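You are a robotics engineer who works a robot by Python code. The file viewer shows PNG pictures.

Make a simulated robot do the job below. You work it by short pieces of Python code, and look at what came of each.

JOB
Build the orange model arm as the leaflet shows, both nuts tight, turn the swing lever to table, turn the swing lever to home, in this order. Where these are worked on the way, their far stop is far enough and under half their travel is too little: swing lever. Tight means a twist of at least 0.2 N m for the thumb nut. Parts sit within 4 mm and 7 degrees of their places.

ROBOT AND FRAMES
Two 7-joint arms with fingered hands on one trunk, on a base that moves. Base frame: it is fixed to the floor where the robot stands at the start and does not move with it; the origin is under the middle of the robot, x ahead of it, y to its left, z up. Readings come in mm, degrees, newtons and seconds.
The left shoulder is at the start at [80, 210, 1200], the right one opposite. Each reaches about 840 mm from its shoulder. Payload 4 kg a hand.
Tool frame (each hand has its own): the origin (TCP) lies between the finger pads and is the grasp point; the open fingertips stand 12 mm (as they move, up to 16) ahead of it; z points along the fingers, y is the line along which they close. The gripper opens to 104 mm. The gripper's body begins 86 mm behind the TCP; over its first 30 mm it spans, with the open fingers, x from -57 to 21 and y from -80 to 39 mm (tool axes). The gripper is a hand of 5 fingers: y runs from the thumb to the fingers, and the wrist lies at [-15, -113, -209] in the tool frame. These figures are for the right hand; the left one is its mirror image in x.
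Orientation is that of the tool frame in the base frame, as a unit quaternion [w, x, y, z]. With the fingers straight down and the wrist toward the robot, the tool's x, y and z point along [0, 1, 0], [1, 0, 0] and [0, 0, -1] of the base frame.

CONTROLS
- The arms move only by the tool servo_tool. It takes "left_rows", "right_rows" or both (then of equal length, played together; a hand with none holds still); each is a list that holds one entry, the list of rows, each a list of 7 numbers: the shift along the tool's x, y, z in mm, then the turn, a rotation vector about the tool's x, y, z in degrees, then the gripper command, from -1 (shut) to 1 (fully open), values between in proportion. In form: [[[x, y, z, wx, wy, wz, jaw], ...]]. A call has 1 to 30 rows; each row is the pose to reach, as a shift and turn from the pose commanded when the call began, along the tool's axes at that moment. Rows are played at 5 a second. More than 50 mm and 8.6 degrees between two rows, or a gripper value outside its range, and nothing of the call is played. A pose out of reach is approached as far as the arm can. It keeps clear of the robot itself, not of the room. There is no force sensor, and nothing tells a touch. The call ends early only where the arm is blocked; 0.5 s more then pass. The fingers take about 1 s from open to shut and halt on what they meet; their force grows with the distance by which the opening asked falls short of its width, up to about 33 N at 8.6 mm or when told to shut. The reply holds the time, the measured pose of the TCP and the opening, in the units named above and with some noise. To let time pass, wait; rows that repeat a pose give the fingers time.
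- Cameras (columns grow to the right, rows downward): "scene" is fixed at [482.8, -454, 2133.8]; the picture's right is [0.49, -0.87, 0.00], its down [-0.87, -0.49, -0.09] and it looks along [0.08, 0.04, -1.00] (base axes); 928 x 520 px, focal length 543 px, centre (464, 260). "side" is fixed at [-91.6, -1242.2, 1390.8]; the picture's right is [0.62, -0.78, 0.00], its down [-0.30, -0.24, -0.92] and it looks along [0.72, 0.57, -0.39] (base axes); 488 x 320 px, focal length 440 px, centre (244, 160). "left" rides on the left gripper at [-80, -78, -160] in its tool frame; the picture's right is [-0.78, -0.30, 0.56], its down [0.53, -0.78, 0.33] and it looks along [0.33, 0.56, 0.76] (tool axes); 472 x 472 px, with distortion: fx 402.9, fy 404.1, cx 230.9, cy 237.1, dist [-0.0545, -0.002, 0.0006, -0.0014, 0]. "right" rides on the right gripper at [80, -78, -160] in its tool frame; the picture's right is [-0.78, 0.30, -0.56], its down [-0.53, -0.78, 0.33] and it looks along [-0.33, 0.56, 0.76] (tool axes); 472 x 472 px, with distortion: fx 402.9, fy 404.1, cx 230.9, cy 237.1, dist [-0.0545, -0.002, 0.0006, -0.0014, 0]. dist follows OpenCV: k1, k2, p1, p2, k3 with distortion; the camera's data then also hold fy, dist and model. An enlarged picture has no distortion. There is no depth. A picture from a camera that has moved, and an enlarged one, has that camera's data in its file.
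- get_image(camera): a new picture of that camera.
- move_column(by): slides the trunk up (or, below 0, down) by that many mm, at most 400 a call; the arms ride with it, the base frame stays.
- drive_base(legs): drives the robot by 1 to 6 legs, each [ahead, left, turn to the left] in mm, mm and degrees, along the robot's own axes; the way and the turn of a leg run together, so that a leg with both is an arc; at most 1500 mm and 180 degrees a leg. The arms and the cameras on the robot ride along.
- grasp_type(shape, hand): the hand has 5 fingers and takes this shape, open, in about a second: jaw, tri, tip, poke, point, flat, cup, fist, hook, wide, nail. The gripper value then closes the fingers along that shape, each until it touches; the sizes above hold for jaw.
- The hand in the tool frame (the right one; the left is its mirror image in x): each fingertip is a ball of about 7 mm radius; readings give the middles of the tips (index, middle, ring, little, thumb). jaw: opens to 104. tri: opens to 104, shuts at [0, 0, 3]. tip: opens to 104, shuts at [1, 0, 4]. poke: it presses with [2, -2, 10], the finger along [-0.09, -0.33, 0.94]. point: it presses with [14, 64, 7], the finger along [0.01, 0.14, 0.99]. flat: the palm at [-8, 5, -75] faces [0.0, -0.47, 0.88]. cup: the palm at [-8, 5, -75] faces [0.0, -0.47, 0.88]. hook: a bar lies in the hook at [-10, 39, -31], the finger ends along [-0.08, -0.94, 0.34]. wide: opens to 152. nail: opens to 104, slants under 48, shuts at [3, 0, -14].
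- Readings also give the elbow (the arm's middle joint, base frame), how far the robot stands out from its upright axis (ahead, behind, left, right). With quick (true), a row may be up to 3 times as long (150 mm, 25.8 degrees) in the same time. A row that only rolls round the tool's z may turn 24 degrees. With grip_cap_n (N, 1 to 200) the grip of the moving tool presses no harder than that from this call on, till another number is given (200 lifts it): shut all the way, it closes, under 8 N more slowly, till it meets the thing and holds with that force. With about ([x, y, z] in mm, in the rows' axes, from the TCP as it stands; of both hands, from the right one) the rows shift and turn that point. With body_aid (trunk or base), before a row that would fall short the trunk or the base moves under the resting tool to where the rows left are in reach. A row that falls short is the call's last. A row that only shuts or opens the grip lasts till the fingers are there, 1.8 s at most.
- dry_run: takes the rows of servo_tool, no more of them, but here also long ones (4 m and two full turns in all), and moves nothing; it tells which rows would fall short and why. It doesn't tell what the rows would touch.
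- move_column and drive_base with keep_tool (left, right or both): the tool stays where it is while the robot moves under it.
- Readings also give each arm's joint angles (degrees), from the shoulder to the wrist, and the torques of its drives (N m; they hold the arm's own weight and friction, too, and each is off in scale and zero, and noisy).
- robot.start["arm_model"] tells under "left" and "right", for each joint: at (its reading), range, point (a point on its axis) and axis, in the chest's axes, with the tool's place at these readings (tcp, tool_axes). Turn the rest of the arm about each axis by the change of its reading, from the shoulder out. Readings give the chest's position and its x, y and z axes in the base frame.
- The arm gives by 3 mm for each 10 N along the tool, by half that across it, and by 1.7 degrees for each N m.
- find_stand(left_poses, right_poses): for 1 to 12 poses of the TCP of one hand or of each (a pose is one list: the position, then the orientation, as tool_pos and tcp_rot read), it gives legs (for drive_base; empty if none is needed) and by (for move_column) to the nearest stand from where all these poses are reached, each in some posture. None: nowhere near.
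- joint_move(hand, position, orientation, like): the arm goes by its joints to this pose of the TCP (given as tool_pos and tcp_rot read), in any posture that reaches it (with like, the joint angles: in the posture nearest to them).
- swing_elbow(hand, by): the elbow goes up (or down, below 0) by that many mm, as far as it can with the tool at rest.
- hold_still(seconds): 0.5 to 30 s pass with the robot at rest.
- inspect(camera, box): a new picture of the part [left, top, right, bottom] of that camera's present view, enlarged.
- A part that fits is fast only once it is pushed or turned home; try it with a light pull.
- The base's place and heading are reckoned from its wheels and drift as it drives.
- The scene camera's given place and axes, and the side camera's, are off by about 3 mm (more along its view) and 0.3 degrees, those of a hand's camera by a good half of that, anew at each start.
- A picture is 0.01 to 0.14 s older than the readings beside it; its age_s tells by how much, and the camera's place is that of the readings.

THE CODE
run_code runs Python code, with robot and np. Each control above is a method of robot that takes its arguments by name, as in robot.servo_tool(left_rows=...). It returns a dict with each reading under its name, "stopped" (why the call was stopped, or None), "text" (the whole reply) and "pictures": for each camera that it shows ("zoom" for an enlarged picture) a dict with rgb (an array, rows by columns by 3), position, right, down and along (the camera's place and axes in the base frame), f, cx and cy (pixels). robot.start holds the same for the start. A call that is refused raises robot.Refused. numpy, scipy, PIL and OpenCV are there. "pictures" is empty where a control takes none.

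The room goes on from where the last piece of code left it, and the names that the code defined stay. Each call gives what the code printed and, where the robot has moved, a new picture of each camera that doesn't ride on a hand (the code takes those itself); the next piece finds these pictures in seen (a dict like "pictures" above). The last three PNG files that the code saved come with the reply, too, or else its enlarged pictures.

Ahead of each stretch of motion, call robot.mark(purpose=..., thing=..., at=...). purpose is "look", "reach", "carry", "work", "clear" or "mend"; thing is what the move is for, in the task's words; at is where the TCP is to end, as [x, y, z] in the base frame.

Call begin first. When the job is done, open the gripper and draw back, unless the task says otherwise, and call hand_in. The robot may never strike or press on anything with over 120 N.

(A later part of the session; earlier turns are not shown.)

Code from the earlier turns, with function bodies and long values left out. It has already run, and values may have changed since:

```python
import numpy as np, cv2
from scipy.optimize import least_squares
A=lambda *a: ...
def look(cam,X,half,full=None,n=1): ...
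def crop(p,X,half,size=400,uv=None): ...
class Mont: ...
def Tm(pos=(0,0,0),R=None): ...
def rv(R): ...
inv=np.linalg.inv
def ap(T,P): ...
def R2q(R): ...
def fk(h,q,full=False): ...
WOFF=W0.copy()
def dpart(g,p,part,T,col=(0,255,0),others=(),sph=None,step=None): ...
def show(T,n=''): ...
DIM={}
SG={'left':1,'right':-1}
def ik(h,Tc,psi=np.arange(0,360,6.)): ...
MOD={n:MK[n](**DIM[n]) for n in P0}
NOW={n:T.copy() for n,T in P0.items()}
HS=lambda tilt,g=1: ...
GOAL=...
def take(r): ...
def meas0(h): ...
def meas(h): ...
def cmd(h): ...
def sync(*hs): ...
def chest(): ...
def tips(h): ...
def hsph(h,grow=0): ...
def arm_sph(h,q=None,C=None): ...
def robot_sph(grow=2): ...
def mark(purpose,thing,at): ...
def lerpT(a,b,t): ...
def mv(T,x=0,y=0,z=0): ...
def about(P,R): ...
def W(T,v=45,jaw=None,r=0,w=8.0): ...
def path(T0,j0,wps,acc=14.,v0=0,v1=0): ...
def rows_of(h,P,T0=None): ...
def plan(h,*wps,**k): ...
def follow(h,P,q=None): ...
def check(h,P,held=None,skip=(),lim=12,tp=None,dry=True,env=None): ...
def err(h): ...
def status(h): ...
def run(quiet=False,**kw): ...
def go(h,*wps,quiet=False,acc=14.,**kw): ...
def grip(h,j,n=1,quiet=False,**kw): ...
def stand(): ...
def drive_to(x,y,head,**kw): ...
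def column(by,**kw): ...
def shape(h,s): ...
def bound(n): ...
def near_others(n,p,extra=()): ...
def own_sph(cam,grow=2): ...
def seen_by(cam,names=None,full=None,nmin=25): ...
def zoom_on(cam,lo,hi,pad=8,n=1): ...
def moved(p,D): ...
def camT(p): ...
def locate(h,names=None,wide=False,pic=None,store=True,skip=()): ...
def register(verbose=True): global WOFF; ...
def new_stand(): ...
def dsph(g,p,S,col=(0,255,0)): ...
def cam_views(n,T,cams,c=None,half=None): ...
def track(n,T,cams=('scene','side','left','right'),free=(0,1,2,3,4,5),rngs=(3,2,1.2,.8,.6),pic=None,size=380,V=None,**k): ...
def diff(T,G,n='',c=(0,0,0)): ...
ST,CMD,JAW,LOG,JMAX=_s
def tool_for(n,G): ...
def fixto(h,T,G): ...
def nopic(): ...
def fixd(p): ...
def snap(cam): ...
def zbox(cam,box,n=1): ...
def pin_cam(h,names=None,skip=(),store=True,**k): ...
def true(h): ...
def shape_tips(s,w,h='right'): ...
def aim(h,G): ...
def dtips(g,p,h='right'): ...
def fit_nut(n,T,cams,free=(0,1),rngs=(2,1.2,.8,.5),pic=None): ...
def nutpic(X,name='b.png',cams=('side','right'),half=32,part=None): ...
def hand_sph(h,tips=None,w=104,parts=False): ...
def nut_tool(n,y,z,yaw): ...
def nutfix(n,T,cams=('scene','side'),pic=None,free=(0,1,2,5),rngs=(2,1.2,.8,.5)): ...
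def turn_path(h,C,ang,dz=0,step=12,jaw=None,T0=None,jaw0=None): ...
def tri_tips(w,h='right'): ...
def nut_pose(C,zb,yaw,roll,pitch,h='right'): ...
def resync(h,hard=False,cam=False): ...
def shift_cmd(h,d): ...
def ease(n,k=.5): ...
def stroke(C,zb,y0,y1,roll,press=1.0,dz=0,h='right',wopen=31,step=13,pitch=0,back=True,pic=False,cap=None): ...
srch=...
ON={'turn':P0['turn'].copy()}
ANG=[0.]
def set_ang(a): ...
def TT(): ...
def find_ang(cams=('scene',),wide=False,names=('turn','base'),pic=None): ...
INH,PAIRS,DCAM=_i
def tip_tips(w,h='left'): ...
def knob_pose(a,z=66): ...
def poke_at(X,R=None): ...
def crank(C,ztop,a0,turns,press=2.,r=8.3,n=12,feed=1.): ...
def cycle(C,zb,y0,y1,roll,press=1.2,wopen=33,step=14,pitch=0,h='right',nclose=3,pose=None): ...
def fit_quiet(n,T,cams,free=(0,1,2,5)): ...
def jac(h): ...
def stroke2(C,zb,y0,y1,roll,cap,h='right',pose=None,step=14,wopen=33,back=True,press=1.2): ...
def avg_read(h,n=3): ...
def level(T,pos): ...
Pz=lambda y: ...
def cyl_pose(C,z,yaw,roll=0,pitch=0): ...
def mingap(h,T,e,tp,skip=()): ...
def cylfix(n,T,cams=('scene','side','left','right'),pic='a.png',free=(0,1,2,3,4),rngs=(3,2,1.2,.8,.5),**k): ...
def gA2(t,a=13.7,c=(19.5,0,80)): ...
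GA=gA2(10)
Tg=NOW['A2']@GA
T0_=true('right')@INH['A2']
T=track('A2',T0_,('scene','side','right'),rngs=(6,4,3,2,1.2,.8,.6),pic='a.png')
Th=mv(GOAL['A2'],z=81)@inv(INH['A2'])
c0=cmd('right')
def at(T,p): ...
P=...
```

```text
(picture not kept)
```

```python
nopic()
srch+='''
def best_q(h,T,C=None,sign=None,near=None,wn=0.):
    Q,mg,E=ik(h,inv(chest() if C is None else C)@T,np.arange(0,360,3.)); ok=(E[:,2]<60)&(E[:,1]*SG[h]>140)
    if sign is not None: ok&=Q[:,5]*sign>0
    s=np.where(ok,np.minimum(mg,35),-999)-(0 if near is None else wn*np.abs(Q-near).sum(1)); i=s.argmax(); return Q[i],mg[i]
def jpath(h,q0,q1,n=25,C=None):
    C=chest() if C is None else C; return [(C@fk(h,q0+(q1-q0)*t),JAW[h]) for t in np.linspace(0,1,n)]
def jmove(h,T,q):
    B=inv(WOFF)@T; r=take(robot.joint_move(hand=h,position=[round(float(v),2) for v in B[:3,3]],orientation=R2q(B),like=[round(float(v),1) for v in q])); LOG.append(r['text'])
    print('joint move',r['stopped'],A(ST[h+'_joint angles']).round(),'t',ST['t']); CMD[h]=B.copy(); PAIRS[h]=[]; print('  off',*err(h)); return r
'''
open('held.py','w').write(srch); _i=(INH,PAIRS,DCAM,ON,ANG); exec(srch); INH,PAIRS,DCAM,ON,ANG=_i
Tj=mv(Th,z=22); q1,m1=best_q('right',Tj,sign=1); print(q1,m1, best_q('right',mv(Th,z=-81),sign=1))
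for T1 in(c0,at(c0,(360,170,170))):
    q0=follow('right',plan('right',W(T1)))[-1][0]; P=jpath('right',q0,q1); print(q0.round()); print(np.array([T_[:3,3] for T_,j in P])[::3].round().tolist())
    check('right',P,held=('A2',INH['A2']),lim=60,dry=False)
```

```text
[  63.28  -17.76 -131.53   98.18   90.69   98.35  -12.02] 15.468914783775972 (array([ 43.24, -22.61, -98.74,  83.46,  84.07,  85.02,   7.4 ]), np.float64(29.975572888500253))
[ 40.  52. -74.  59.  24. -52.  29.]
[[378.0, 232.0, 75.0], [253.0, 220.0, 32.0], [129.0, 192.0, 36.0], [29.0, 160.0, 83.0], [-28.0, 130.0, 154.0], [-42.0, 105.0, 224.0], [-24.0, 79.0, 270.0], [3.0, 46.0, 286.0], [18.0, -2.0, 278.0]]
right 25 rows; margin 29 end q [ 45. -36. -97.  98.  73.  78.  -9.] gaps {'stab/cam': (30.4, 0), 'tube/f0': (47.3, 0), 'table/held': (-40.7, 6), 'stab/held': (-2.2, 10), 'jawR/held': (41.8, 1), 'table/tip': (13.2, 5), 'jawR/f0': (31.1, 2), 'tube/f1': (56.8, 1), 'stab/th': (48.2, 2), 'stab/tip': (20.0, 3), 'jawR/f1': (48.7, 3), 'stab/palm': (-11.7, 4), 'leaf/held': (-3.7, 10), 'stab/f2': (-12.9, 5), 'foot/held': (30.5, 8), 'leaf/tip': (11.7, 7), 'foot/th': (29.4, 7), 'turn/held': (48.2, 10), 'base/held': (29.5, 24), 'stab/f1': (-3.6, 7), 'nut1/held': (45.6, 11), 'leaf/f1': (21.5, 8), 'turn/th': (31.3, 9), 'foot/tip': (30.7, 8), 'base/wrist': (20.9, 11), 'base/th': (31.9, 9), 'nut1/th': (25.3, 10), 'motor/wrist': (22.3, 11), 'turn/tip': (45.8, 10), 'base/palm': (19.5, 12), 'nut1/tip': (44.1, 11), 'nut1/palm': (58.0, 12), 'nut2/arm': (53.9, 12), 'base/arm': (24.3, 13), 'nut2/wrist': (46.0, 13), 'motor/held': (53.8, 24)}
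[ 53.  55. -77.  86.  26. -72.  32.]
[[361.0, 171.0, 171.0], [231.0, 173.0, 126.0], [105.0, 156.0, 131.0], [11.0, 134.0, 178.0], [-36.0, 115.0, 243.0], [-39.0, 101.0, 297.0], [-15.0, 83.0, 320.0], [10.0, 51.0, 309.0], [18.0, -2.0, 278.0]]
right 25 rows; margin 32 end q [ 46. -34. -99.  98.  75.  80. -10.] gaps {'stab/held': (0.4, 8), 'stab/f0': (-7.2, 3), 'stab/f1': (-9.4, 4), 'table/held': (47.4, 6), 'leaf/held': (26.0, 9), 'base/th': (50.6, 9), 'base/wrist': (55.5, 16), 'base/held': (29.5, 24), 'motor/held': (53.8, 24)}
at 628 s; pictures: n.png
```

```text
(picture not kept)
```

```python
nopic()
for nm,T_ in[('hover',Th),('in',mv(Th,z=-81)),('elb hover',Tm((40,0,320),HS(6))),('elb in',Tm((40,0,276),HS(6)))]:
    Q,mg,E=ik('right',inv(chest())@T_,np.arange(0,360,10.)); print(nm)
    for i in np.where((mg>0)&(Q[:,5]<0))[0]: print('   ',i%36*10,Q[i].round(),round(mg[i]),ap(chest(),E[i]).round())
```

```text
hover
    80 [  48.  -63.  -72.   96. -139.  -54. -169.] 3 [  12. -490.  368.]
    140 [-106.   98.  146.   96.  144.  -53. -114.] 1 [ -70. -377.  557.]
    220 [ -48.   98. -146.   96.   81. -106.  -93.] 1 [ 29. -90. 557.]
    230 [ -42.   93. -139.   96.   73. -113.  -95.] 2 [ 52. -68. 532.]
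in
    40 [  42.  -29.  -90.   83. -104.  -78. -171.] 1 [ 123. -430.  237.]
    50 [  43.  -36.  -83.   83. -112.  -72. -169.] 3 [  98. -449.  258.]
    60 [  45.  -42.  -77.   83. -120.  -66. -166.] 6 [  72. -463.  281.]
    70 [  47.  -49.  -72.   83. -130.  -61. -162.] 10 [  46. -470.  307.]
    80 [  50.  -55.  -66.   83. -140.  -56. -157.] 11 [  21. -472.  334.]
    90 [  54.  -61.  -60.   83. -151.  -52. -150.] 5 [  -3. -467.  362.]
    0 [ -77.    8.   -0.   83.  -73. -105. -171.] 1 [ 199. -310.  199.]
    230 [ -46.   81. -144.   83.   69. -108.  -93.] 3 [ 36. -79. 466.]
    240 [ -40.   77. -137.   83.   60. -114.  -96.] 1 [ 62. -65. 443.]
    350 [ -37.   11.  -46.   83.  -65. -111. -168.] 4 [ 209. -274.  201.]
elb hover
    10 [  70.  -14. -140.  100.  -98. -100.  156.] 7 [ 166. -343.  204.]
    20 [  54.  -20. -118.  100. -104.  -92.  158.] 14 [ 147. -379.  214.]
    30 [  47.  -27. -105.  100. -111.  -85.  160.] 12 [ 126. -412.  229.]
    40 [  44.  -34.  -96.  100. -118.  -78.  163.] 9 [ 103. -441.  251.]
    50 [  43.  -42.  -89.  100. -125.  -72.  168.] 4 [  79. -464.  277.]
    0 [ -76.   11.   -0.  100.  -92. -108.  156.] 7 [ 183. -304.  201.]
    140 [-106.  102.  145.  100.  138.  -63. -121.] 1 [ -65. -378.  576.]
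elb in
    10 [  63.  -11. -133.   94.  -96. -100.  165.] 7 [ 182. -347.  202.]
    20 [  48.  -17. -111.   94. -102.  -93.  166.] 6 [ 163. -381.  211.]
    30 [  42.  -25.  -99.   94. -109.  -86.  168.] 4 [ 141. -413.  225.]
    40 [  41.  -32.  -91.   94. -116.  -79.  171.] 1 [ 117. -439.  244.]
    80 [  48.  -61.  -68.   94. -152.  -58. -167.] 5 [  15. -487.  358.]
    0 [ -76.    8.   -0.   94.  -89. -108.  165.] 7 [ 198. -309.  199.]
    350 [ -35.   11.  -47.   94.  -82. -115.  166.] 0 [ 210. -270.  202.]
at 628 s; pictures: n.png
```

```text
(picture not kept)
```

```python
nopic()
S2=mv(Th,x=40,y=10,z=45); q1,m1=best_q('right',S2,sign=1,near=A(45,-30,-95,95,78,80,-5),wn=.1); print(q1,m1)
for pos,f in[((330,60,290),.4),((300,40,300),.6),((280,60,300),.8),((330,100,290),.7)]:
    S1=at(lerpT(c0,Th,f),pos); Pa=plan('right',W(at(lerpT(c0,Th,f*.4),(360,170,190)),v=40,r=70,w=7),W(S1,v=40,w=7)); q0=follow('right',Pa)[-1][0]; P=jpath('right',q0,q1)
    print(pos,f,q0.round()); print(np.array([T_[:3,3] for T_,j in P])[::4].round().tolist()); check('right',P,held=('A2',INH['A2']),lim=70,dry=False)
```

```text
[  47.33  -22.19 -106.87  107.58   86.18   87.3   -18.48] 27.69718791439172
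(330, 60, 290) 0.4 [ 82.  30. -74. 129.  16. -81.  57.]
[[330.0, 60.0, 291.0], [178.0, 108.0, 330.0], [73.0, 104.0, 408.0], [44.0, 87.0, 477.0], [65.0, 79.0, 485.0], [81.0, 67.0, 415.0], [58.0, 8.0, 301.0]]
right 25 rows; margin 10 end q [ 45. -56. -79. 108.  57.  55.  -7.] gaps {'stab/held': (62.3, 4), 'base/held': (52.7, 24)}
(300, 40, 300) 0.6 [ 83. -18. -65. 138.  -4. -68.  41.]
[[300.0, 40.0, 301.0], [202.0, 100.0, 388.0], [131.0, 100.0, 471.0], [109.0, 80.0, 516.0], [111.0, 68.0, 496.0], [98.0, 56.0, 415.0], [58.0, 8.0, 301.0]]
right 25 rows; margin 0 end q [ 46. -60. -76. 108.  51.  51.  -4.] gaps {'base/held': (52.7, 24)}
(280, 60, 300) 0.8 [ 72. -36. -59. 133. -18. -42.  61.]
[[280.0, 60.0, 301.0], [196.0, 101.0, 398.0], [144.0, 90.0, 477.0], [129.0, 66.0, 508.0], [125.0, 52.0, 482.0], [104.0, 43.0, 406.0], [58.0, 8.0, 301.0]]
right 25 rows; margin 10 end q [ 45. -56. -79. 108.  57.  55.  -7.] gaps {'base/held': (52.7, 24)}
(330, 100, 290) 0.7 [100.  -3. -88. 125.  -6. -59.  69.]
[[330.0, 100.0, 291.0], [196.0, 143.0, 371.0], [110.0, 127.0, 454.0], [86.0, 94.0, 505.0], [96.0, 75.0, 493.0], [93.0, 59.0, 416.0], [58.0, 8.0, 301.0]]
right 25 rows; margin -6 end q [ -26.   13.  -52.  108.  -71. -116.  165.] gaps {'stab/held': (51.7, 3), 'base/held': (52.7, 24)}
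at 628 s; pictures: n.png
```

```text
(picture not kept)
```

```python
nopic()
srch+='''
def wrist_path(h,pts,q0,q1,n=24,C=None):
    """TCP along the polyline pts while the wrist joints and the elbow go evenly from q0 to q1"""
    C=chest() if C is None else C; Ci=inv(C); pts=A(pts)
    from scipy.interpolate import CubicSpline
    L=np.r_[0,np.cumsum(np.linalg.norm(np.diff(pts,axis=0),axis=1))]; sp=CubicSpline(L/L[-1],pts,bc_type='natural'); q=A(q0).copy(); out=[]; Qs=[]
    for s in np.linspace(0,1,n+1)[1:]:
        ql=q0+(q1-q0)*s; X=ap(Ci,sp(s))
        f=lambda v:np.r_[fk(h,np.r_[v,ql[4:]])[:3,3]-X,(v-ql[:4])*A(.02,.01,.05,.005)]
        q=np.r_[least_squares(f,q[:4]).x,ql[4:]]; out.append(C@fk(h,q)); Qs.append(q)
    return out,np.array(Qs)
'''
open('held.py','w').write(srch); _i=(INH,PAIRS,DCAM,ON,ANG); exec(srch); INH,PAIRS,DCAM,ON,ANG=_i
S2=mv(Th,z=22); q0=A(ST['right_joint angles']); q1,m1=best_q('right',S2,sign=1,near=A(45,-30,-95,95,78,80,-5),wn=.1); print(q1,m1)
Ts,Qs=wrist_path('right',[c0[:3,3],(360,170,200),(230,90,290),S2[:3,3]],q0,q1,n=20)
for T_,q in zip(Ts,Qs): print(T_[:3,3].round(),q.round(),T_[:3,2].round(2),T_[:3,1].round(2),ap(chest(),fk('right',q,True)[1][3]).round())
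check('right',[(T_,0) for T_ in Ts],held=('A2',INH['A2']),lim=70,dry=False)
print(sum(np.linalg.norm(rv(a[:3,:3].T@b[:3,:3])) for a,b in zip([c0]+Ts,Ts)))
```

```text
[  63.28  -17.76 -131.53   98.18   90.69   98.35  -12.02] 15.468914783775972
[377. 219. 100.] [ 52.  48. -76.  70.  26. -45.  26.] [ 0.06  0.13 -0.99] [0.17 0.98 0.14] [ 417. -217.  296.]
[377. 207. 126.] [ 63.  45. -79.  78.  30. -38.  24.] [-0.04  0.28 -0.96] [0.18 0.95 0.27] [ 422. -258.  285.]
[374. 196. 151.] [ 72.  42. -83.  84.  33. -30.  22.] [-0.12  0.41 -0.9 ] [0.21 0.9  0.39] [ 418. -294.  275.]
[370. 184. 175.] [ 81.  39. -87.  89.  37. -23.  20.] [-0.18  0.54 -0.83] [0.25 0.84 0.49] [ 408. -324.  266.]
[361. 172. 197.] [ 87.  40. -93.  93.  40. -15.  18.] [-0.2   0.62 -0.76] [0.23 0.78 0.58] [ 411. -347.  270.]
[349. 159. 217.] [  90.   48. -101.   96.   43.   -7.   16.] [-0.2   0.65 -0.73] [0.1  0.76 0.65] [ 440. -359.  300.]
[333. 147. 236.] [  91.   56. -107.   99.   47.    0.   14.] [-0.21  0.68 -0.71] [-0.02  0.72  0.69] [ 466. -364.  335.]
[314. 134. 252.] [  90.   62. -112.  102.   50.    8.   12.] [-0.25  0.7  -0.67] [-0.11  0.67  0.73] [ 484. -364.  366.]
[292. 122. 266.] [  90.   67. -116.  104.   54.   15.   10.] [-0.3   0.71 -0.63] [-0.17  0.61  0.77] [ 495. -361.  391.]
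[269. 109. 277.] [  88.   70. -120.  105.   57.   23.    8.] [-0.37  0.72 -0.58] [-0.18  0.56  0.81] [ 503. -355.  408.]
[244.  97. 286.] [  87.   72. -124.  107.   60.   30.    6.] [-0.44  0.73 -0.53] [-0.16  0.51  0.84] [ 507. -345.  418.]
[220.  85. 292.] [  84.   72. -129.  108.   64.   38.    4.] [-0.51  0.73 -0.46] [-0.11  0.47  0.87] [ 508. -332.  420.]
[194.  73. 296.] [  81.   71. -133.  108.   67.   45.    2.] [-0.57  0.73 -0.38] [-0.02  0.45  0.89] [ 507. -317.  414.]
[169.  62. 298.] [  78.   68. -137.  108.   70.   53.    0.] [-0.62  0.73 -0.29] [0.09 0.43 0.9 ] [ 501. -301.  398.]
[144.  51. 297.] [  75.   63. -141.  108.   74.   61.   -2.] [-0.65  0.74 -0.2 ] [0.22 0.43 0.87] [ 491. -284.  375.]
[119.  40. 295.] [  71.   56. -144.  107.   77.   68.   -4.] [-0.65  0.75 -0.11] [0.37 0.44 0.82] [ 472. -269.  344.]
[ 94.  29. 292.] [  67.   47. -146.  106.   81.   76.   -6.] [-0.62  0.78 -0.02] [0.52 0.44 0.73] [ 444. -258.  308.]
[ 69.  19. 288.] [  63.   37. -146.  104.   84.   83.   -8.] [-0.56  0.83  0.04] [0.68 0.43 0.59] [ 402. -257.  268.]
[ 43.   8. 283.] [  58.   22. -143.  102.   87.   91.  -10.] [-0.43  0.9   0.06] [0.85 0.38 0.37] [ 337. -273.  226.]
[ 18.  -2. 278.] [  63.  -18. -132.   98.   91.   98.  -12.] [-0.06  0.98 -0.17] [ 0.97  0.02 -0.25] [ 152. -358.  209.]
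right 20 rows; margin -2 end q [  68.  -16. -138.   98.   92.  100.  -12.] gaps {'stab/cam': (61.8, 0), 'tube/tip': (68.2, 0), 'table/held': (64.1, 0), 'stab/held': (35.4, 3), 'wrist/held': (63.6, 0), 'base/held': (29.2, 19), 'motor/held': (53.5, 19)}
208.02482535258514
at 628 s; pictures: n.png
```

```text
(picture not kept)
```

```python
nopic()
Ta=at(Ts[5],(352,150,222))
P=plan('right',W(at(lerpT(c0,Ta,.45),(374,190,160)),v=35,r=50,w=7),W(Ta,v=35,w=7))
check('right',P,held=('A2',INH['A2']),lim=40,dry=False)
mark('carry','lower arm A2',Th); run(right=P); print(ap(WOFF,ST['right_elbow']),tips('right')[[0,1,4]])
```

```text
right 10 rows; margin 14 end q [  93.   47. -101.   98.   51.   -9.    8.] gaps {'stab/cam': (34.4, 0), 'stab/held': (26.7, 5)}
right t 631.7 at [351.94 151.18 222.52] off [-0.06  1.18  0.52] [-0.23 -0.2   0.06] w 37.8 q [ 93.  45. -99.  99.  55. -11.   2.]
[ 427.71 -369.14  285.36] [[  8.9  27.3   3.7]
 [ -8.6  24.4   2.6]
 [  0.4 -27.5   2.4]]
at 632 s; pictures: scene, side, n.png
```

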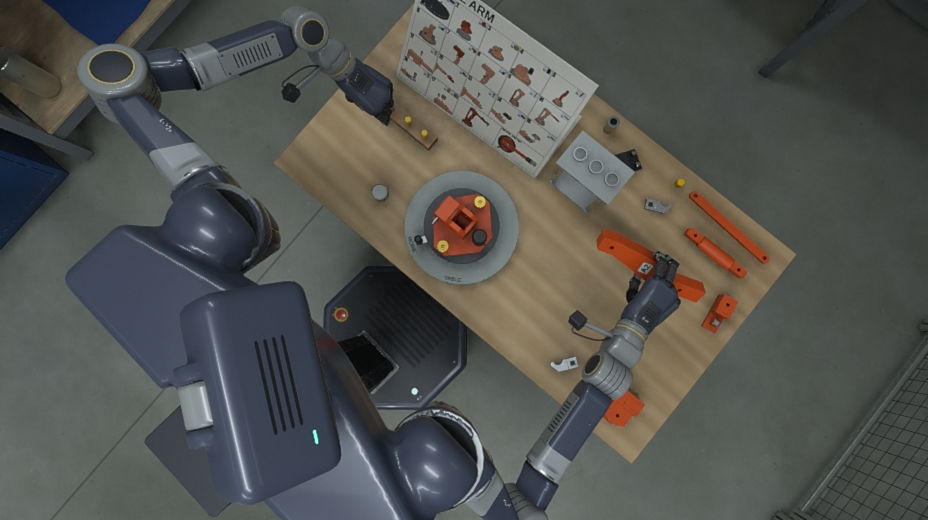

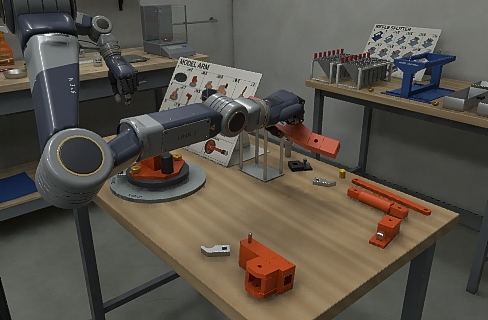

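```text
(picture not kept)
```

```python
nopic()
qa=A(ST['right_joint angles']); c0=cmd('right'); Fk0=chest()@fk('right',qa); Cx=lambda q:c0@inv(Fk0)@chest()@fk('right',q)
qb=qa+A(0,0,0,0,0,16,0); qc=qa+A(-1,-1,0,2,4,34,-2)
P=plan('right',W(Cx(qb),v=35,w=7,r=5),W(Cx(qc),v=35,w=7,r=30),W(mv(at(lerpT(Cx(qc),Th,.8),(75,25,295))),v=35,w=7,r=45),W(mv(Th,z=20),v=25,w=6,r=14),W(Th,v=8))
check('right',P,held=('A2',INH['A2']),lim=40)
for (T_,j),(q,m_) in list(zip(P,follow('right',P)))[::2]: print(T_[:3,3].round(),q.round())
```

```text
right 22 rows; margin 8 end q [  53.  -20. -117.   95.   88.   93.   -8.] gaps {'base/held': (7.4, 21), 'motor/held': (38.5, 21)}
  dry: every row is in reach
[353. 151. 228.] [  93.   45. -100.   98.   58.   -9.   -1.]
[362. 162. 274.] [  93.   47. -101.   98.   68.    5.   -9.]
[362. 161. 332.] [  92.   50. -104.   99.   68.   20.   -6.]
[334. 146. 363.] [  95.   40. -106.  105.   73.   26.  -15.]
[280. 121. 349.] [  97.   36. -121.  113.   93.   41.  -32.]
[226.  96. 335.] [  94.   30. -133.  116.   97.   60.  -36.]
[173.  71. 321.] [  83.   21. -137.  115.   98.   78.  -35.]
[119.  46. 307.] [  70.   10. -134.  111.   96.   90.  -31.]
[ 71.  23. 293.] [  51.   -6. -117.  105.   91.   93.  -24.]
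[ 32.   5. 281.] [  54.  -18. -119.  100.   87.   93.  -15.]
[ 18.  -2. 262.] [  54.  -20. -118.   96.   88.   93.   -9.]
at 632 s; pictures: scene, side, n.png
```

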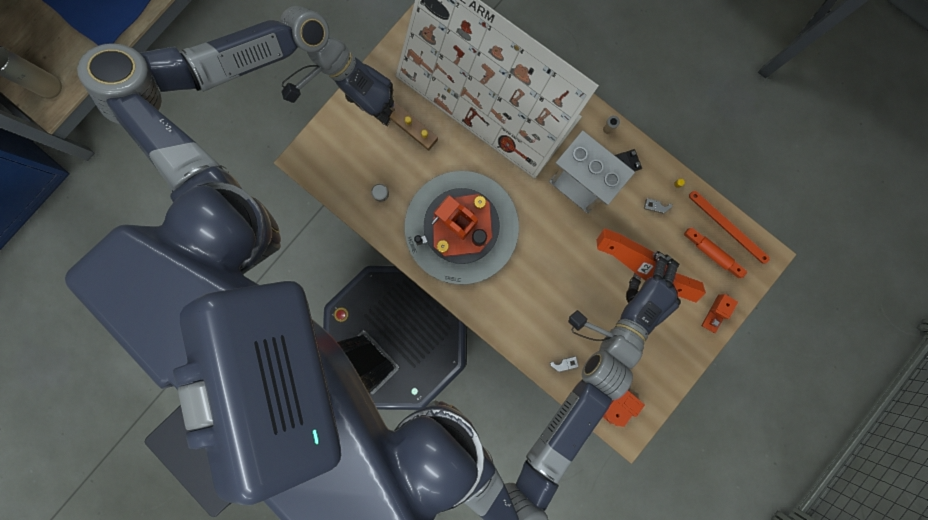

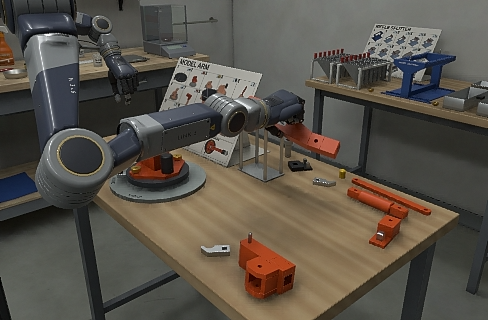

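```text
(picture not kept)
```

```python
nopic()
P=plan('right',W(Cx(qb),v=35,w=7,r=5),W(Cx(qc),v=35,w=7,r=30),W(mv(at(lerpT(Cx(qc),Th,.8),(75,25,298))),v=35,w=7,r=45),W(mv(Th,z=24),v=25,w=6,r=14),W(mv(Th,z=6),v=8))
run(right=P); print(tips('right')[[0,1,4]])
pin_cam('left'); pin_cam('right',store=False); resync('right',cam=True)
T0_=true('right')@INH['A2']; T=track('A2',T0_,rngs=(6,4,3,2,1.2,.8,.6),pic='a.png'); diff(T,T0_,'slip',(19.5,0,80)); diff(T,GOAL['A2'],'lower end',(0,0,-50))
```

```text
right t 637.2 at [ 18.78  -0.61 260.87] off [ 0.78  1.73 -1.24] [-0.07 -0.23  0.36] w 36.2 q [  54.  -20. -119.   96.   88.   94.   -9.]
[[  8.9  27.3   3.7]
 [ -9.1  25.7   4.5]
 [  0.4 -27.5   2.4]]
left sees ['base', 'turn', 'foot', 'link', 'tube', 'gcap', 'jawR', 'nut1', 'nut2'] n 3525 med 0.18 in 0.78 delta [-0.55 -0.43  0.6  -0.06  0.02  0.06] sd [0.2  0.07 0.18 0.05 0.04 0.02]
  used [-0.39 -0.35  0.45 -0.06  0.    0.05] hand shift [-0.33 -0.57  0.52]
right sees ['link', 'tube', 'wrist', 'grip', 'jawR', 'vial', 'elbow', 'ycap', 'jawL'] n 1926 med 0.13 in 0.81 delta [ 0.19  0.51  0.66  0.02 -0.09  0.  ] sd [0.31 0.2  0.22 0.05 0.05 0.05]
  used [ 0.23  0.5   0.68  0.03 -0.07  0.02] hand shift [0.04 0.23 0.12]
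A2 ['scene', 'side', 'left', 'right'] fit: n [420, 680, 64, 261] med 0.13 in 0.74 moved [-1.32 -0.78  1.49  0.47 -0.54  1.09] sd [0.06 0.04 0.06 0.03 0.04 0.12] 
slip off [-1.39 -0.85  1.48] turn [ 0.47 -0.54  1.09]
lower end off [ 1.31  1.62 87.1 ] turn [ 0.43 -0.84  1.48]
at 637 s; pictures: scene, side, n.png, a.png
```

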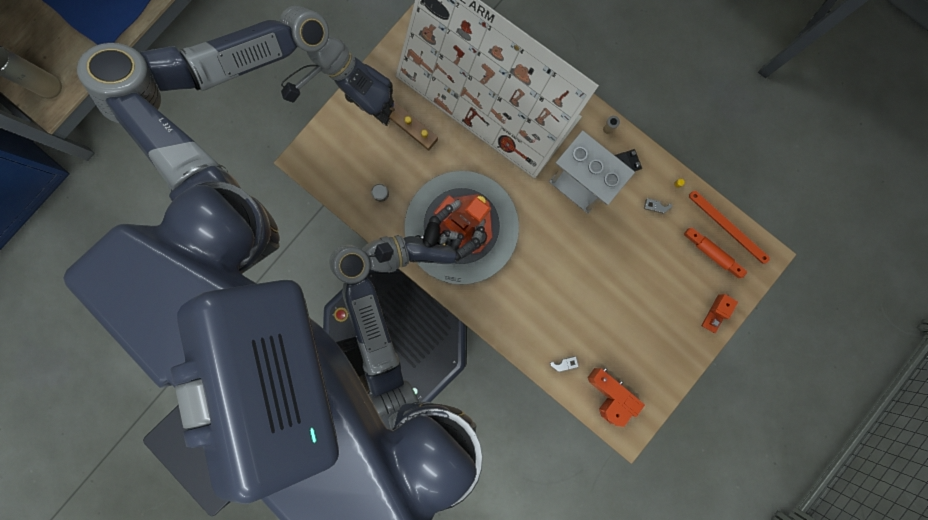

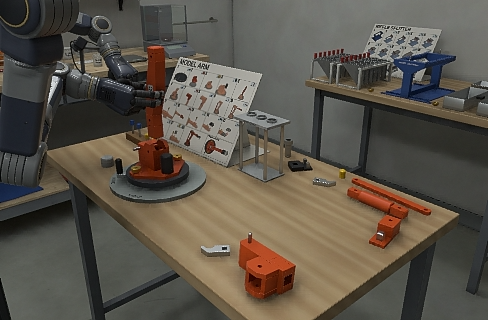

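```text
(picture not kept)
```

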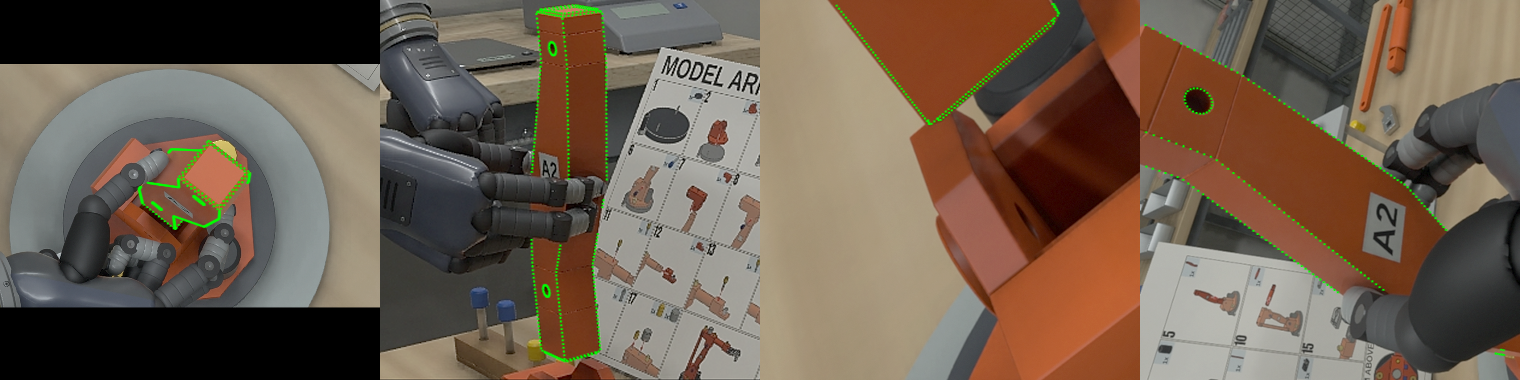

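```python
nopic()
Gn=mv(GOAL['A2'],z=76.5)
go('right',W(fixto('right',T,Gn),v=3,w=1),quiet=True)
T=track('A2',Gn,('scene','side','left'),rngs=(2,1.2,.8,.6)); d,a=diff(T,GOAL['A2'],'lower end',(0,0,-50))
X=A(0,0,118); M=Mont([crop(look(c,X,45),X,40,450) for c in('side','left')],3,'b.png',lambda g,p:(dpart(g,p,MOD['A2'],T,others=[(MOD['base'],NOW['base'])]),dpart(g,p,MOD['base'],NOW['base'],(0,255,255),others=[(MOD['A2'],T)])),gamma=.6)
```

```text
A2 ['scene', 'side', 'left'] fit: n [437, 699, 62] med 0.15 in 0.73 moved [-0.14 -1.02  0.66  0.04  2.46 -0.87] sd [0.06 0.03 0.07 0.04 0.05 0.13] 
lower end off [-5.39 -0.59 78.14] turn [ 0.04  2.46 -0.87]
at 639 s; pictures: scene, side, n.png, b.png
```

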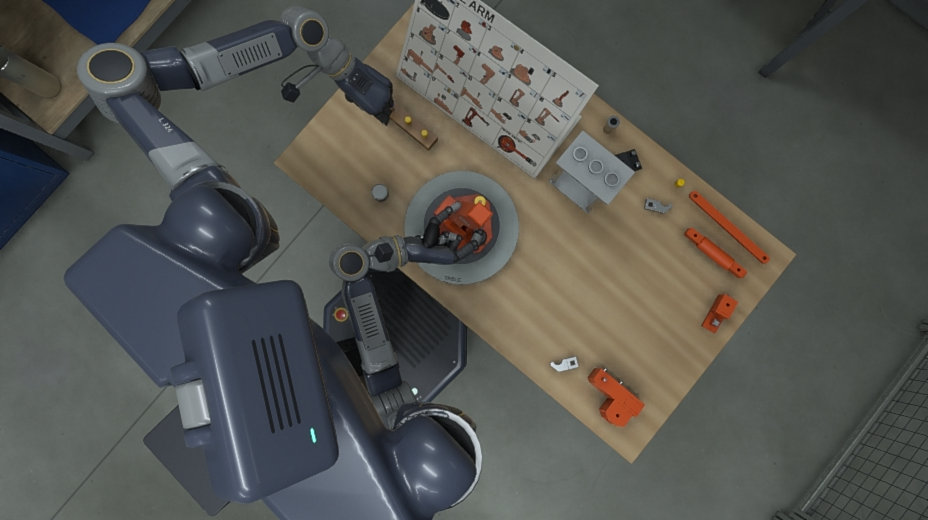

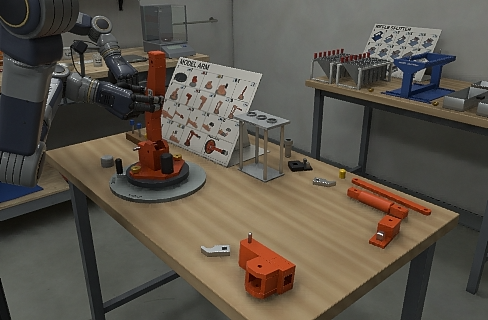

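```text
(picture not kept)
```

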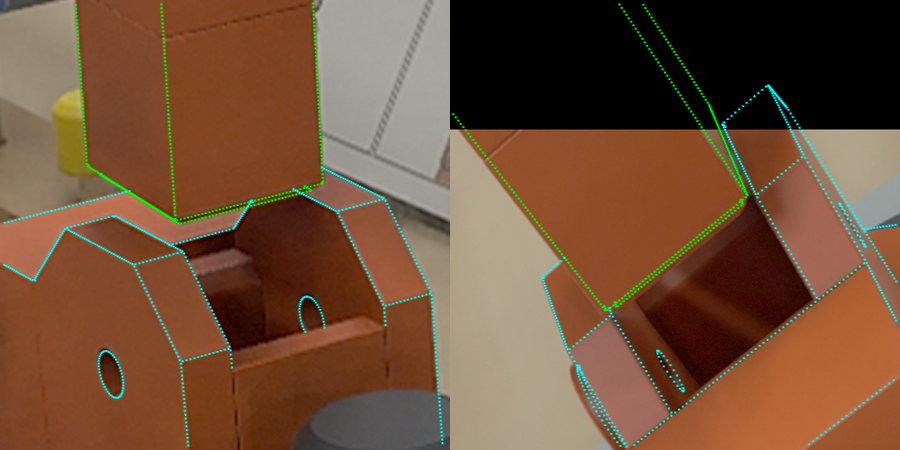

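```python
nopic(); print(tips('right')[[0,1,4]],ST['t'])
for i in range(2):
    take(robot.hold_still(seconds=1)); T=track('A2',T,('scene','side','left'),rngs=(3,2,1.2,.8,.6)); d,a=diff(T,GOAL['A2'],'lower end',(0,0,-50)); print(ST['t'],tips('right')[[0,1,4]].ravel(),err('right'))
print(ap(inv(T),ap(meas('right'),tips('right')))[[0,1,4]])
```

```text
[[  7.4  27.3   3.5]
 [ -8.6  24.    4.1]
 [  0.9 -28.2   3.4]] 638.8
A2 ['scene', 'side', 'left'] fit: n [396, 693, 85] med 0.17 in 0.76 moved [ 0.44 -0.4  -0.57 -0.01 -1.16  0.21] sd [0.08 0.04 0.09 0.04 0.05 0.14] 
lower end off [-2.48 -1.09 77.08] turn [ 0.04  1.3  -0.66]
639.8 [  8.1  26.7   4.2  -9.3  24.9   3.9  -1.2 -27.5   2.6] (array([ 0.93, -1.47,  0.82]), array([0.12, 0.03, 0.05]))
A2 ['scene', 'side', 'left'] fit: n [380, 687, 86] med 0.18 in 0.74 moved [-0.22  0.04 -0.17  0.02  0.1  -0.07] sd [0.08 0.04 0.09 0.04 0.05 0.13] 
lower end off [-2.92 -0.98 76.95] turn [ 0.06  1.4  -0.73]
640.8 [  8.1  26.7   4.2  -9.3  24.9   3.9  -1.2 -27.5   2.6] (array([ 0.83, -1.48,  0.82]), array([0.12, 0.03, 0.05]))
[[47.92  2.6  79.45]
 [42.03 -0.88 63.34]
 [-6.79 -0.86 84.05]]
at 641 s; pictures: scene, side, n.png
```

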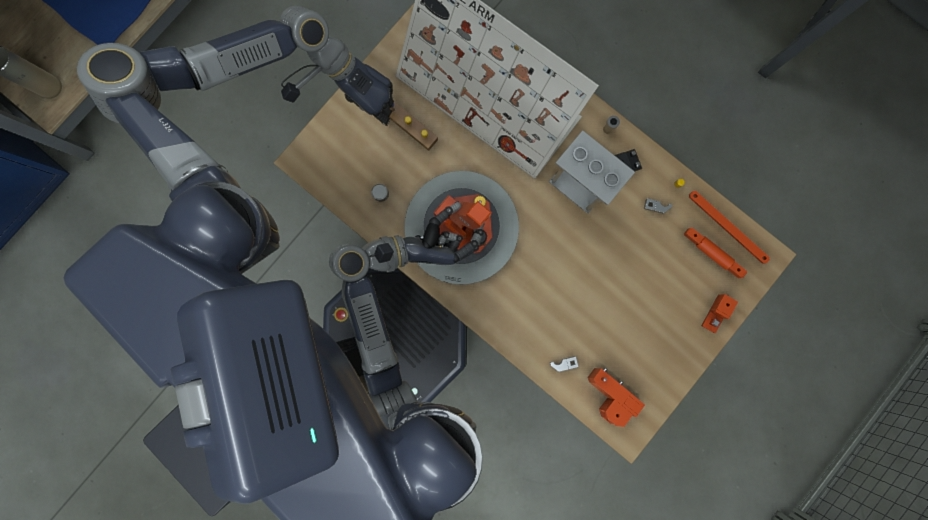

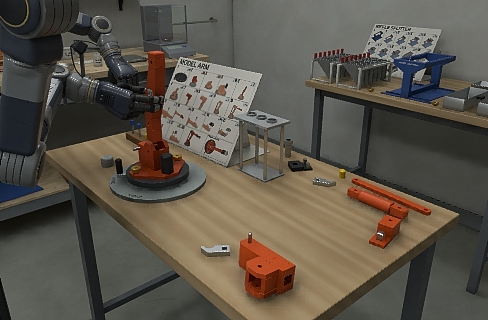

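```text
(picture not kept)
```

```python
nopic()
mark('work','lower arm A2',GOAL['A2']@GA)
c0=fixto('right',T,mv(GOAL['A2'],z=76)); c0=lerpT(cmd('right'),c0,.9)
go('right',W(c0,v=2,w=1),W(mv(c0,z=-5),v=2),W(mv(c0,z=-16),v=4))
T=track('A2',mv(GOAL['A2'],z=60),('scene','side','left'),rngs=(4,3,2,1.2,.8,.6)); d,a=diff(T,GOAL['A2'],'lower end',(0,0,-50))
X=A(0,0,112); M=Mont([crop(look(c,X,45),X,40,450) for c in('side','left')],3,'b.png',lambda g,p:(dpart(g,p,MOD['A2'],T,others=[(MOD['base'],NOW['base'])])),gamma=.6)
```

```text
right t 642.8 at [ 19.26  -2.24 234.08] off [ 0.05 -0.85  0.11] [-0.13 -0.11 -0.18] w 36.2 q [  54.  -18. -119.   92.   90.   95.   -4.]
A2 ['scene', 'side', 'left'] fit: n [424, 635, 111] med 0.24 in 0.65 moved [-0.6   0.65 -0.91 -0.12 -1.22  0.05] sd [0.08 0.04 0.12 0.05 0.05 0.15] 
lower end off [ 2.02  0.37 58.69] turn [-0.12 -1.22  0.05]
at 643 s; pictures: scene, side, n.png, b.png
```

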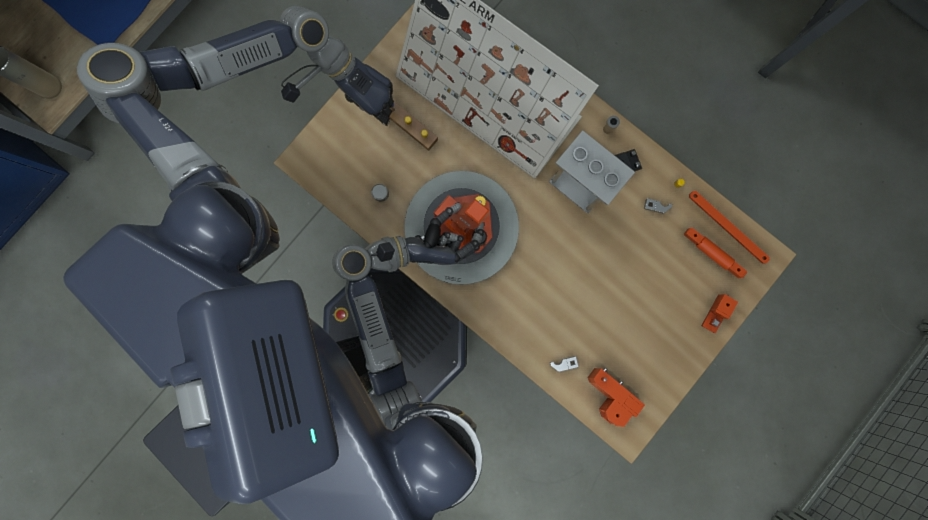

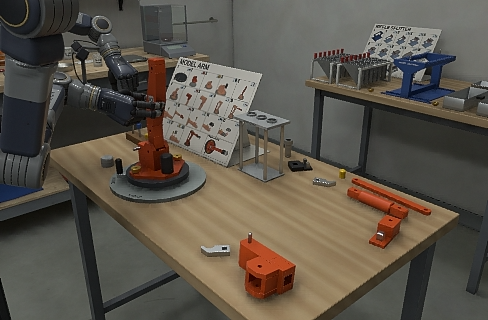

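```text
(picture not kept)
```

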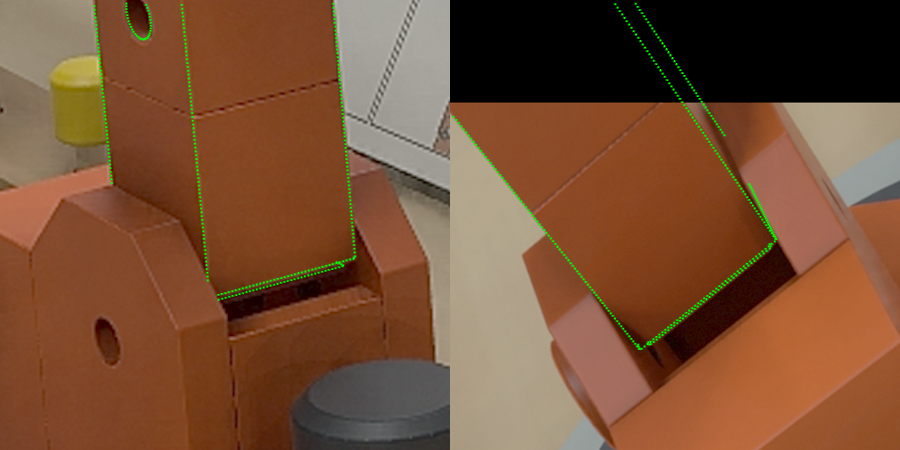

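```python
s=open('mod.py').read()
i=s.find('def m_wrist'); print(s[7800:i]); 
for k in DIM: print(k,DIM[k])
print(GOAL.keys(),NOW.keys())
for k in GOAL: print(k,GOAL[k][:3,3],rv(GOAL[k]))
```

```text
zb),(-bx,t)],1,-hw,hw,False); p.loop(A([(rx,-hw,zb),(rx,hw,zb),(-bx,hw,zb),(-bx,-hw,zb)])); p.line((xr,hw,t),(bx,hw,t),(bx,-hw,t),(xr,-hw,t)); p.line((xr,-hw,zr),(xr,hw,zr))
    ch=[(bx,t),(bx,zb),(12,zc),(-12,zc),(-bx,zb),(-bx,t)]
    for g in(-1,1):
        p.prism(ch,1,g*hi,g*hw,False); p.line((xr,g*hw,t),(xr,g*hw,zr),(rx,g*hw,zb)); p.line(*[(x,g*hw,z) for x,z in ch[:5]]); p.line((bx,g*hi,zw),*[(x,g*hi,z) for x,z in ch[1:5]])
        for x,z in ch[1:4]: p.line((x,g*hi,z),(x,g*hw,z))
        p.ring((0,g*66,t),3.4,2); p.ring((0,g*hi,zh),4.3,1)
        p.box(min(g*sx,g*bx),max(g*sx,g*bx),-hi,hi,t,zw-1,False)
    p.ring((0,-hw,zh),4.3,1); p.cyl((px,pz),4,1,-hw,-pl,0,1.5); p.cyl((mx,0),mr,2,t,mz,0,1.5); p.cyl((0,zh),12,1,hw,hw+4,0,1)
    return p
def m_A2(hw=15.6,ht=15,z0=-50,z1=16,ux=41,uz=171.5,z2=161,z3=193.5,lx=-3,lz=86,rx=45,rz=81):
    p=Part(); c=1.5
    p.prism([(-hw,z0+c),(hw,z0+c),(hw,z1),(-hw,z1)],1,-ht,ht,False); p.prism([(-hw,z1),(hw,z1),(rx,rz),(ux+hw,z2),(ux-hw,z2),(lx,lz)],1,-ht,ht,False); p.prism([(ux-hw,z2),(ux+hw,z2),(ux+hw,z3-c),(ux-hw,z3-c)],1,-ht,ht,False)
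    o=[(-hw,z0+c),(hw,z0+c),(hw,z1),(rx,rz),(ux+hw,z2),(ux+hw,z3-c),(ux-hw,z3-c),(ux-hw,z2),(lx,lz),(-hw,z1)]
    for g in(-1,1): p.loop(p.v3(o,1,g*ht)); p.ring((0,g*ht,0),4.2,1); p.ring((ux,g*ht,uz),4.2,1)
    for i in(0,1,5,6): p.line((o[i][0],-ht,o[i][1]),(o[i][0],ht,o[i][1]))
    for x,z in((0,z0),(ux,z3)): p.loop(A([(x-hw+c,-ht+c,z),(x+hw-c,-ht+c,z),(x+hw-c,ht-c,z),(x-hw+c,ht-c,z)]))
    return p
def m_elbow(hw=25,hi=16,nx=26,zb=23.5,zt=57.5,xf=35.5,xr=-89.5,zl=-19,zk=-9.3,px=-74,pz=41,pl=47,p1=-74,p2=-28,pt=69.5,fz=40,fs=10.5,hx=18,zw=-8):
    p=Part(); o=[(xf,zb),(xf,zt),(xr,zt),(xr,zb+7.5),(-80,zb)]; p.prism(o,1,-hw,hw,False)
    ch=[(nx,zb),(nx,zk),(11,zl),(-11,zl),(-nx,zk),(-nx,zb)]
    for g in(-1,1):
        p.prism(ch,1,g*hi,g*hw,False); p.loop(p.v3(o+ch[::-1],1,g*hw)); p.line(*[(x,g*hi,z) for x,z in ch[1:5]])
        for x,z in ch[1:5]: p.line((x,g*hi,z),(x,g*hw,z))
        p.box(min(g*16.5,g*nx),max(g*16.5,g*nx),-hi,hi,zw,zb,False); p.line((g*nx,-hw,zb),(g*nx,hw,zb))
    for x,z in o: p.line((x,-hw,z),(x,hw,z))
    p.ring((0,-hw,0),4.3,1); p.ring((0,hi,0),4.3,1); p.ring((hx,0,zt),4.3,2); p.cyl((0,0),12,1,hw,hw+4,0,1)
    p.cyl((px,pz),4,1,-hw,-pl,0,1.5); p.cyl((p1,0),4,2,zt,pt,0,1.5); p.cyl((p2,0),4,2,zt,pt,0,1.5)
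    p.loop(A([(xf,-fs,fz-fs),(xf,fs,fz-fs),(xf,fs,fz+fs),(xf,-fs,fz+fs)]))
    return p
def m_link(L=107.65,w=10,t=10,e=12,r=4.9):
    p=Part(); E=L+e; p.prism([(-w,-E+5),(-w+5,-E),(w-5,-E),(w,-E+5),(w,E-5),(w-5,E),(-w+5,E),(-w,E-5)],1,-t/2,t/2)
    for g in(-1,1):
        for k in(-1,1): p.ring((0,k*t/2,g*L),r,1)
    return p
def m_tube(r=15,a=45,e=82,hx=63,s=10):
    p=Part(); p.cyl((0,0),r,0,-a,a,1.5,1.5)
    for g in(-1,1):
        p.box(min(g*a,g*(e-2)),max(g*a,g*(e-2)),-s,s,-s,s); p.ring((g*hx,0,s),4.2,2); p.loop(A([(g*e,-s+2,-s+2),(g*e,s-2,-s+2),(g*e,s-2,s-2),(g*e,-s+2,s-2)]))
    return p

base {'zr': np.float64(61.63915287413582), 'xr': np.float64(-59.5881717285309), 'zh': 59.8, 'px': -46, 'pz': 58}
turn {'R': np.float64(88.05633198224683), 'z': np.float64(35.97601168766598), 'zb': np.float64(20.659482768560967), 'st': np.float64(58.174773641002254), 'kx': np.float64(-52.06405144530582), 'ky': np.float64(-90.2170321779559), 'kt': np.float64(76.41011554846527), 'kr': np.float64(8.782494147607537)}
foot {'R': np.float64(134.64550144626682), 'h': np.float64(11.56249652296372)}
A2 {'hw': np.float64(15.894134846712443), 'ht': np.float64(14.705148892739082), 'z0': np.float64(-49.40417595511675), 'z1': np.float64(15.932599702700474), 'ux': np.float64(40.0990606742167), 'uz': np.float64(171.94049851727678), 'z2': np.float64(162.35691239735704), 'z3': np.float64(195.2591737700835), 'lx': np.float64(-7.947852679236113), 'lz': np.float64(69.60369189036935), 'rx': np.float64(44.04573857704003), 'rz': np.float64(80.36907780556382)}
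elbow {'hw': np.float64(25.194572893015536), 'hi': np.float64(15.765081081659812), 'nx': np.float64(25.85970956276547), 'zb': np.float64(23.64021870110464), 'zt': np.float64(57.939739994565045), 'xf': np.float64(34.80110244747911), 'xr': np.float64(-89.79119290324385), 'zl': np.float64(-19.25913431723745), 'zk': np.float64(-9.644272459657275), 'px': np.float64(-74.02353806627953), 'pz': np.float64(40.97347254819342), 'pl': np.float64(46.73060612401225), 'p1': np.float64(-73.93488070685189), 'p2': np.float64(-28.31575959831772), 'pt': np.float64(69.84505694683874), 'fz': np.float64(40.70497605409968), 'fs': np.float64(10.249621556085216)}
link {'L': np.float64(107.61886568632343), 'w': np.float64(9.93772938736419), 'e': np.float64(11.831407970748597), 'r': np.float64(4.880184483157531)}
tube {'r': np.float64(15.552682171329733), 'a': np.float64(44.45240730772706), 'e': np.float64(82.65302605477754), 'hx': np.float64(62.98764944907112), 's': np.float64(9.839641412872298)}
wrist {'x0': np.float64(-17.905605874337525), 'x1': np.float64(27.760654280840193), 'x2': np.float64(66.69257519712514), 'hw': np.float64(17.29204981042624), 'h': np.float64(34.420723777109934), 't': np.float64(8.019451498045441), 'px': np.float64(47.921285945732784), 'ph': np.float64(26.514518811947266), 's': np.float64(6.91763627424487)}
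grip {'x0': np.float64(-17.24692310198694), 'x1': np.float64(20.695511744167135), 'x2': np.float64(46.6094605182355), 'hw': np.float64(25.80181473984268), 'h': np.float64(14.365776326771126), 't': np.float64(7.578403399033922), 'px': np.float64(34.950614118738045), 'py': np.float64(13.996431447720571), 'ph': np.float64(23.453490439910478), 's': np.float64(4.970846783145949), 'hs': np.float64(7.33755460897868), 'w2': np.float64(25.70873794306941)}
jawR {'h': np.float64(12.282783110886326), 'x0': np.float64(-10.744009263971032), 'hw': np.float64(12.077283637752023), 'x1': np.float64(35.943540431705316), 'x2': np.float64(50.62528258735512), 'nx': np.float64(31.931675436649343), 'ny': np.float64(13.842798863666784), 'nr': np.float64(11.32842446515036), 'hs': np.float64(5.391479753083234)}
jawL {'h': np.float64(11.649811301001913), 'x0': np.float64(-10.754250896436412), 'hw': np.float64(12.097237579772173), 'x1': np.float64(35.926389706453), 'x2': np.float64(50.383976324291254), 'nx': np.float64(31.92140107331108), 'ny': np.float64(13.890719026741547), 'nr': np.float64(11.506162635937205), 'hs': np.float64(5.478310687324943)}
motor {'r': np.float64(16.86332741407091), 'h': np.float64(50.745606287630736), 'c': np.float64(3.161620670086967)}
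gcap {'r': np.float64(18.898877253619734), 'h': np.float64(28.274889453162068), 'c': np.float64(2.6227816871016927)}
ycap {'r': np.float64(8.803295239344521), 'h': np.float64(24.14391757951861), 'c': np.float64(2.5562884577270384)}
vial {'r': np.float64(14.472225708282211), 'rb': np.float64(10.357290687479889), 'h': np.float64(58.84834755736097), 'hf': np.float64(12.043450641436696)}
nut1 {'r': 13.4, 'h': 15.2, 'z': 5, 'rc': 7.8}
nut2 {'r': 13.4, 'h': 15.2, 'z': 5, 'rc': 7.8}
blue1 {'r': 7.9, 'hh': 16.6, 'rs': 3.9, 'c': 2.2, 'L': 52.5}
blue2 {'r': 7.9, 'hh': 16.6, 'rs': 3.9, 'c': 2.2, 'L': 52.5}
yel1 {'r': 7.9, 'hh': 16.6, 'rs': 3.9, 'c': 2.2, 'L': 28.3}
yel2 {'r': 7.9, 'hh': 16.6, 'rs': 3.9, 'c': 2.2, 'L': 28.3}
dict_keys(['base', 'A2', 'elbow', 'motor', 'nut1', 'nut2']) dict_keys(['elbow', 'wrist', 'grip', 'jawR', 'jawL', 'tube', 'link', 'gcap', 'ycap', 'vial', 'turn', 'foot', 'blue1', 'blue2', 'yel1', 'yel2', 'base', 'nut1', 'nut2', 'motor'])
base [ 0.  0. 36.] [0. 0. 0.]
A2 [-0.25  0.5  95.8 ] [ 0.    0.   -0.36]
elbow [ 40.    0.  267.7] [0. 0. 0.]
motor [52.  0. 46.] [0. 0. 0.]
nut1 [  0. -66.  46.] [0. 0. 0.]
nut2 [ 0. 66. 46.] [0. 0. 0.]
at 643 s; pictures: none, as the robot has not moved
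```

```python
nopic()
status('right'); status('left')
T=track('A2',T,pic='a.png',size=420)
diff(T,GOAL['A2'],'low end',(0,0,-49)); diff(T,GOAL['A2'],'top',(40,0,172))
Mont([look('side',A(0,0,150),170),crop(look('scene',A(0,0,150),170),A(0,0,150),170,400)],2,'b.png',gamma=.7)
import inspect as _i
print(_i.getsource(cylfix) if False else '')
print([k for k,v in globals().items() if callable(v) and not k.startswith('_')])
```

```text
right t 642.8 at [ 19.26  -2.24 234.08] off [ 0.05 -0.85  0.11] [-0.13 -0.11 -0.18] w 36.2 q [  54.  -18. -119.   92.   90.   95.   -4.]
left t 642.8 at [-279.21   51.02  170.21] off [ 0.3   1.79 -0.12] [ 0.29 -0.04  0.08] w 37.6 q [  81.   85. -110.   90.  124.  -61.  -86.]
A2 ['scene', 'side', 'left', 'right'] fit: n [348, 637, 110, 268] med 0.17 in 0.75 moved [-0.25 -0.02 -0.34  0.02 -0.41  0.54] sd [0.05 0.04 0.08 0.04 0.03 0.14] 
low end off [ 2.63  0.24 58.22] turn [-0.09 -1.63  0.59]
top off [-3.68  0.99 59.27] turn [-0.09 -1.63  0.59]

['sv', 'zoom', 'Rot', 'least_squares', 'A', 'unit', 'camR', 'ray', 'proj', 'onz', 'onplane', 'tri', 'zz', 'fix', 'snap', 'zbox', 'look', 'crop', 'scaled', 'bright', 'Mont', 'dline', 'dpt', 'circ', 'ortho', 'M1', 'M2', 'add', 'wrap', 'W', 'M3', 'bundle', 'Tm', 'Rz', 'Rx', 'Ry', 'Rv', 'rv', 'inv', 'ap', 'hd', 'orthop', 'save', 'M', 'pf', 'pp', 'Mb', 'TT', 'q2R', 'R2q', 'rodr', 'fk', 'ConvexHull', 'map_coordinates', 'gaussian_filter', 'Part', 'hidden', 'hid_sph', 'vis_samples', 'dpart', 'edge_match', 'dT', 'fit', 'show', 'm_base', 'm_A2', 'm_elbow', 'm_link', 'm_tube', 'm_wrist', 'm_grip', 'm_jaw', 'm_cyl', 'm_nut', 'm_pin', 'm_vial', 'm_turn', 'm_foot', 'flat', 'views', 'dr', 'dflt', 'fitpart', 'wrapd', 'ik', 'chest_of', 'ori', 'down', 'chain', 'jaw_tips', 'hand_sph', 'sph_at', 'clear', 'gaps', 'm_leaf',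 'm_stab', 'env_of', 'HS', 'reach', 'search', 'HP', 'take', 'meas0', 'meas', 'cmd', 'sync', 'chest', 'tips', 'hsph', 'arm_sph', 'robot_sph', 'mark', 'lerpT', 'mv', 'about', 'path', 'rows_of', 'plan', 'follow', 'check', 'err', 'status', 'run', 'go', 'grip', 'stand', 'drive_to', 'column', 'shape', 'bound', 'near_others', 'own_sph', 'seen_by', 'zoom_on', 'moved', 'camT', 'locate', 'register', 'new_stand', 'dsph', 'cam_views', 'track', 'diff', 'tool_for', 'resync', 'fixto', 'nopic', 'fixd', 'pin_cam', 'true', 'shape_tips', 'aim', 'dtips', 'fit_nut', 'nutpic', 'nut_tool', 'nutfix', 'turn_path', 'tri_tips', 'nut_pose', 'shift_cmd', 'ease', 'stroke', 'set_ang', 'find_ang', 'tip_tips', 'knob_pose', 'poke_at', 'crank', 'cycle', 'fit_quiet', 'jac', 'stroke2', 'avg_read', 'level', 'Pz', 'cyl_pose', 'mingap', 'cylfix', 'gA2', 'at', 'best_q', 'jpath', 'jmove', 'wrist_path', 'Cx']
at 643 s; pictures: n.png, a.png, b.png
```

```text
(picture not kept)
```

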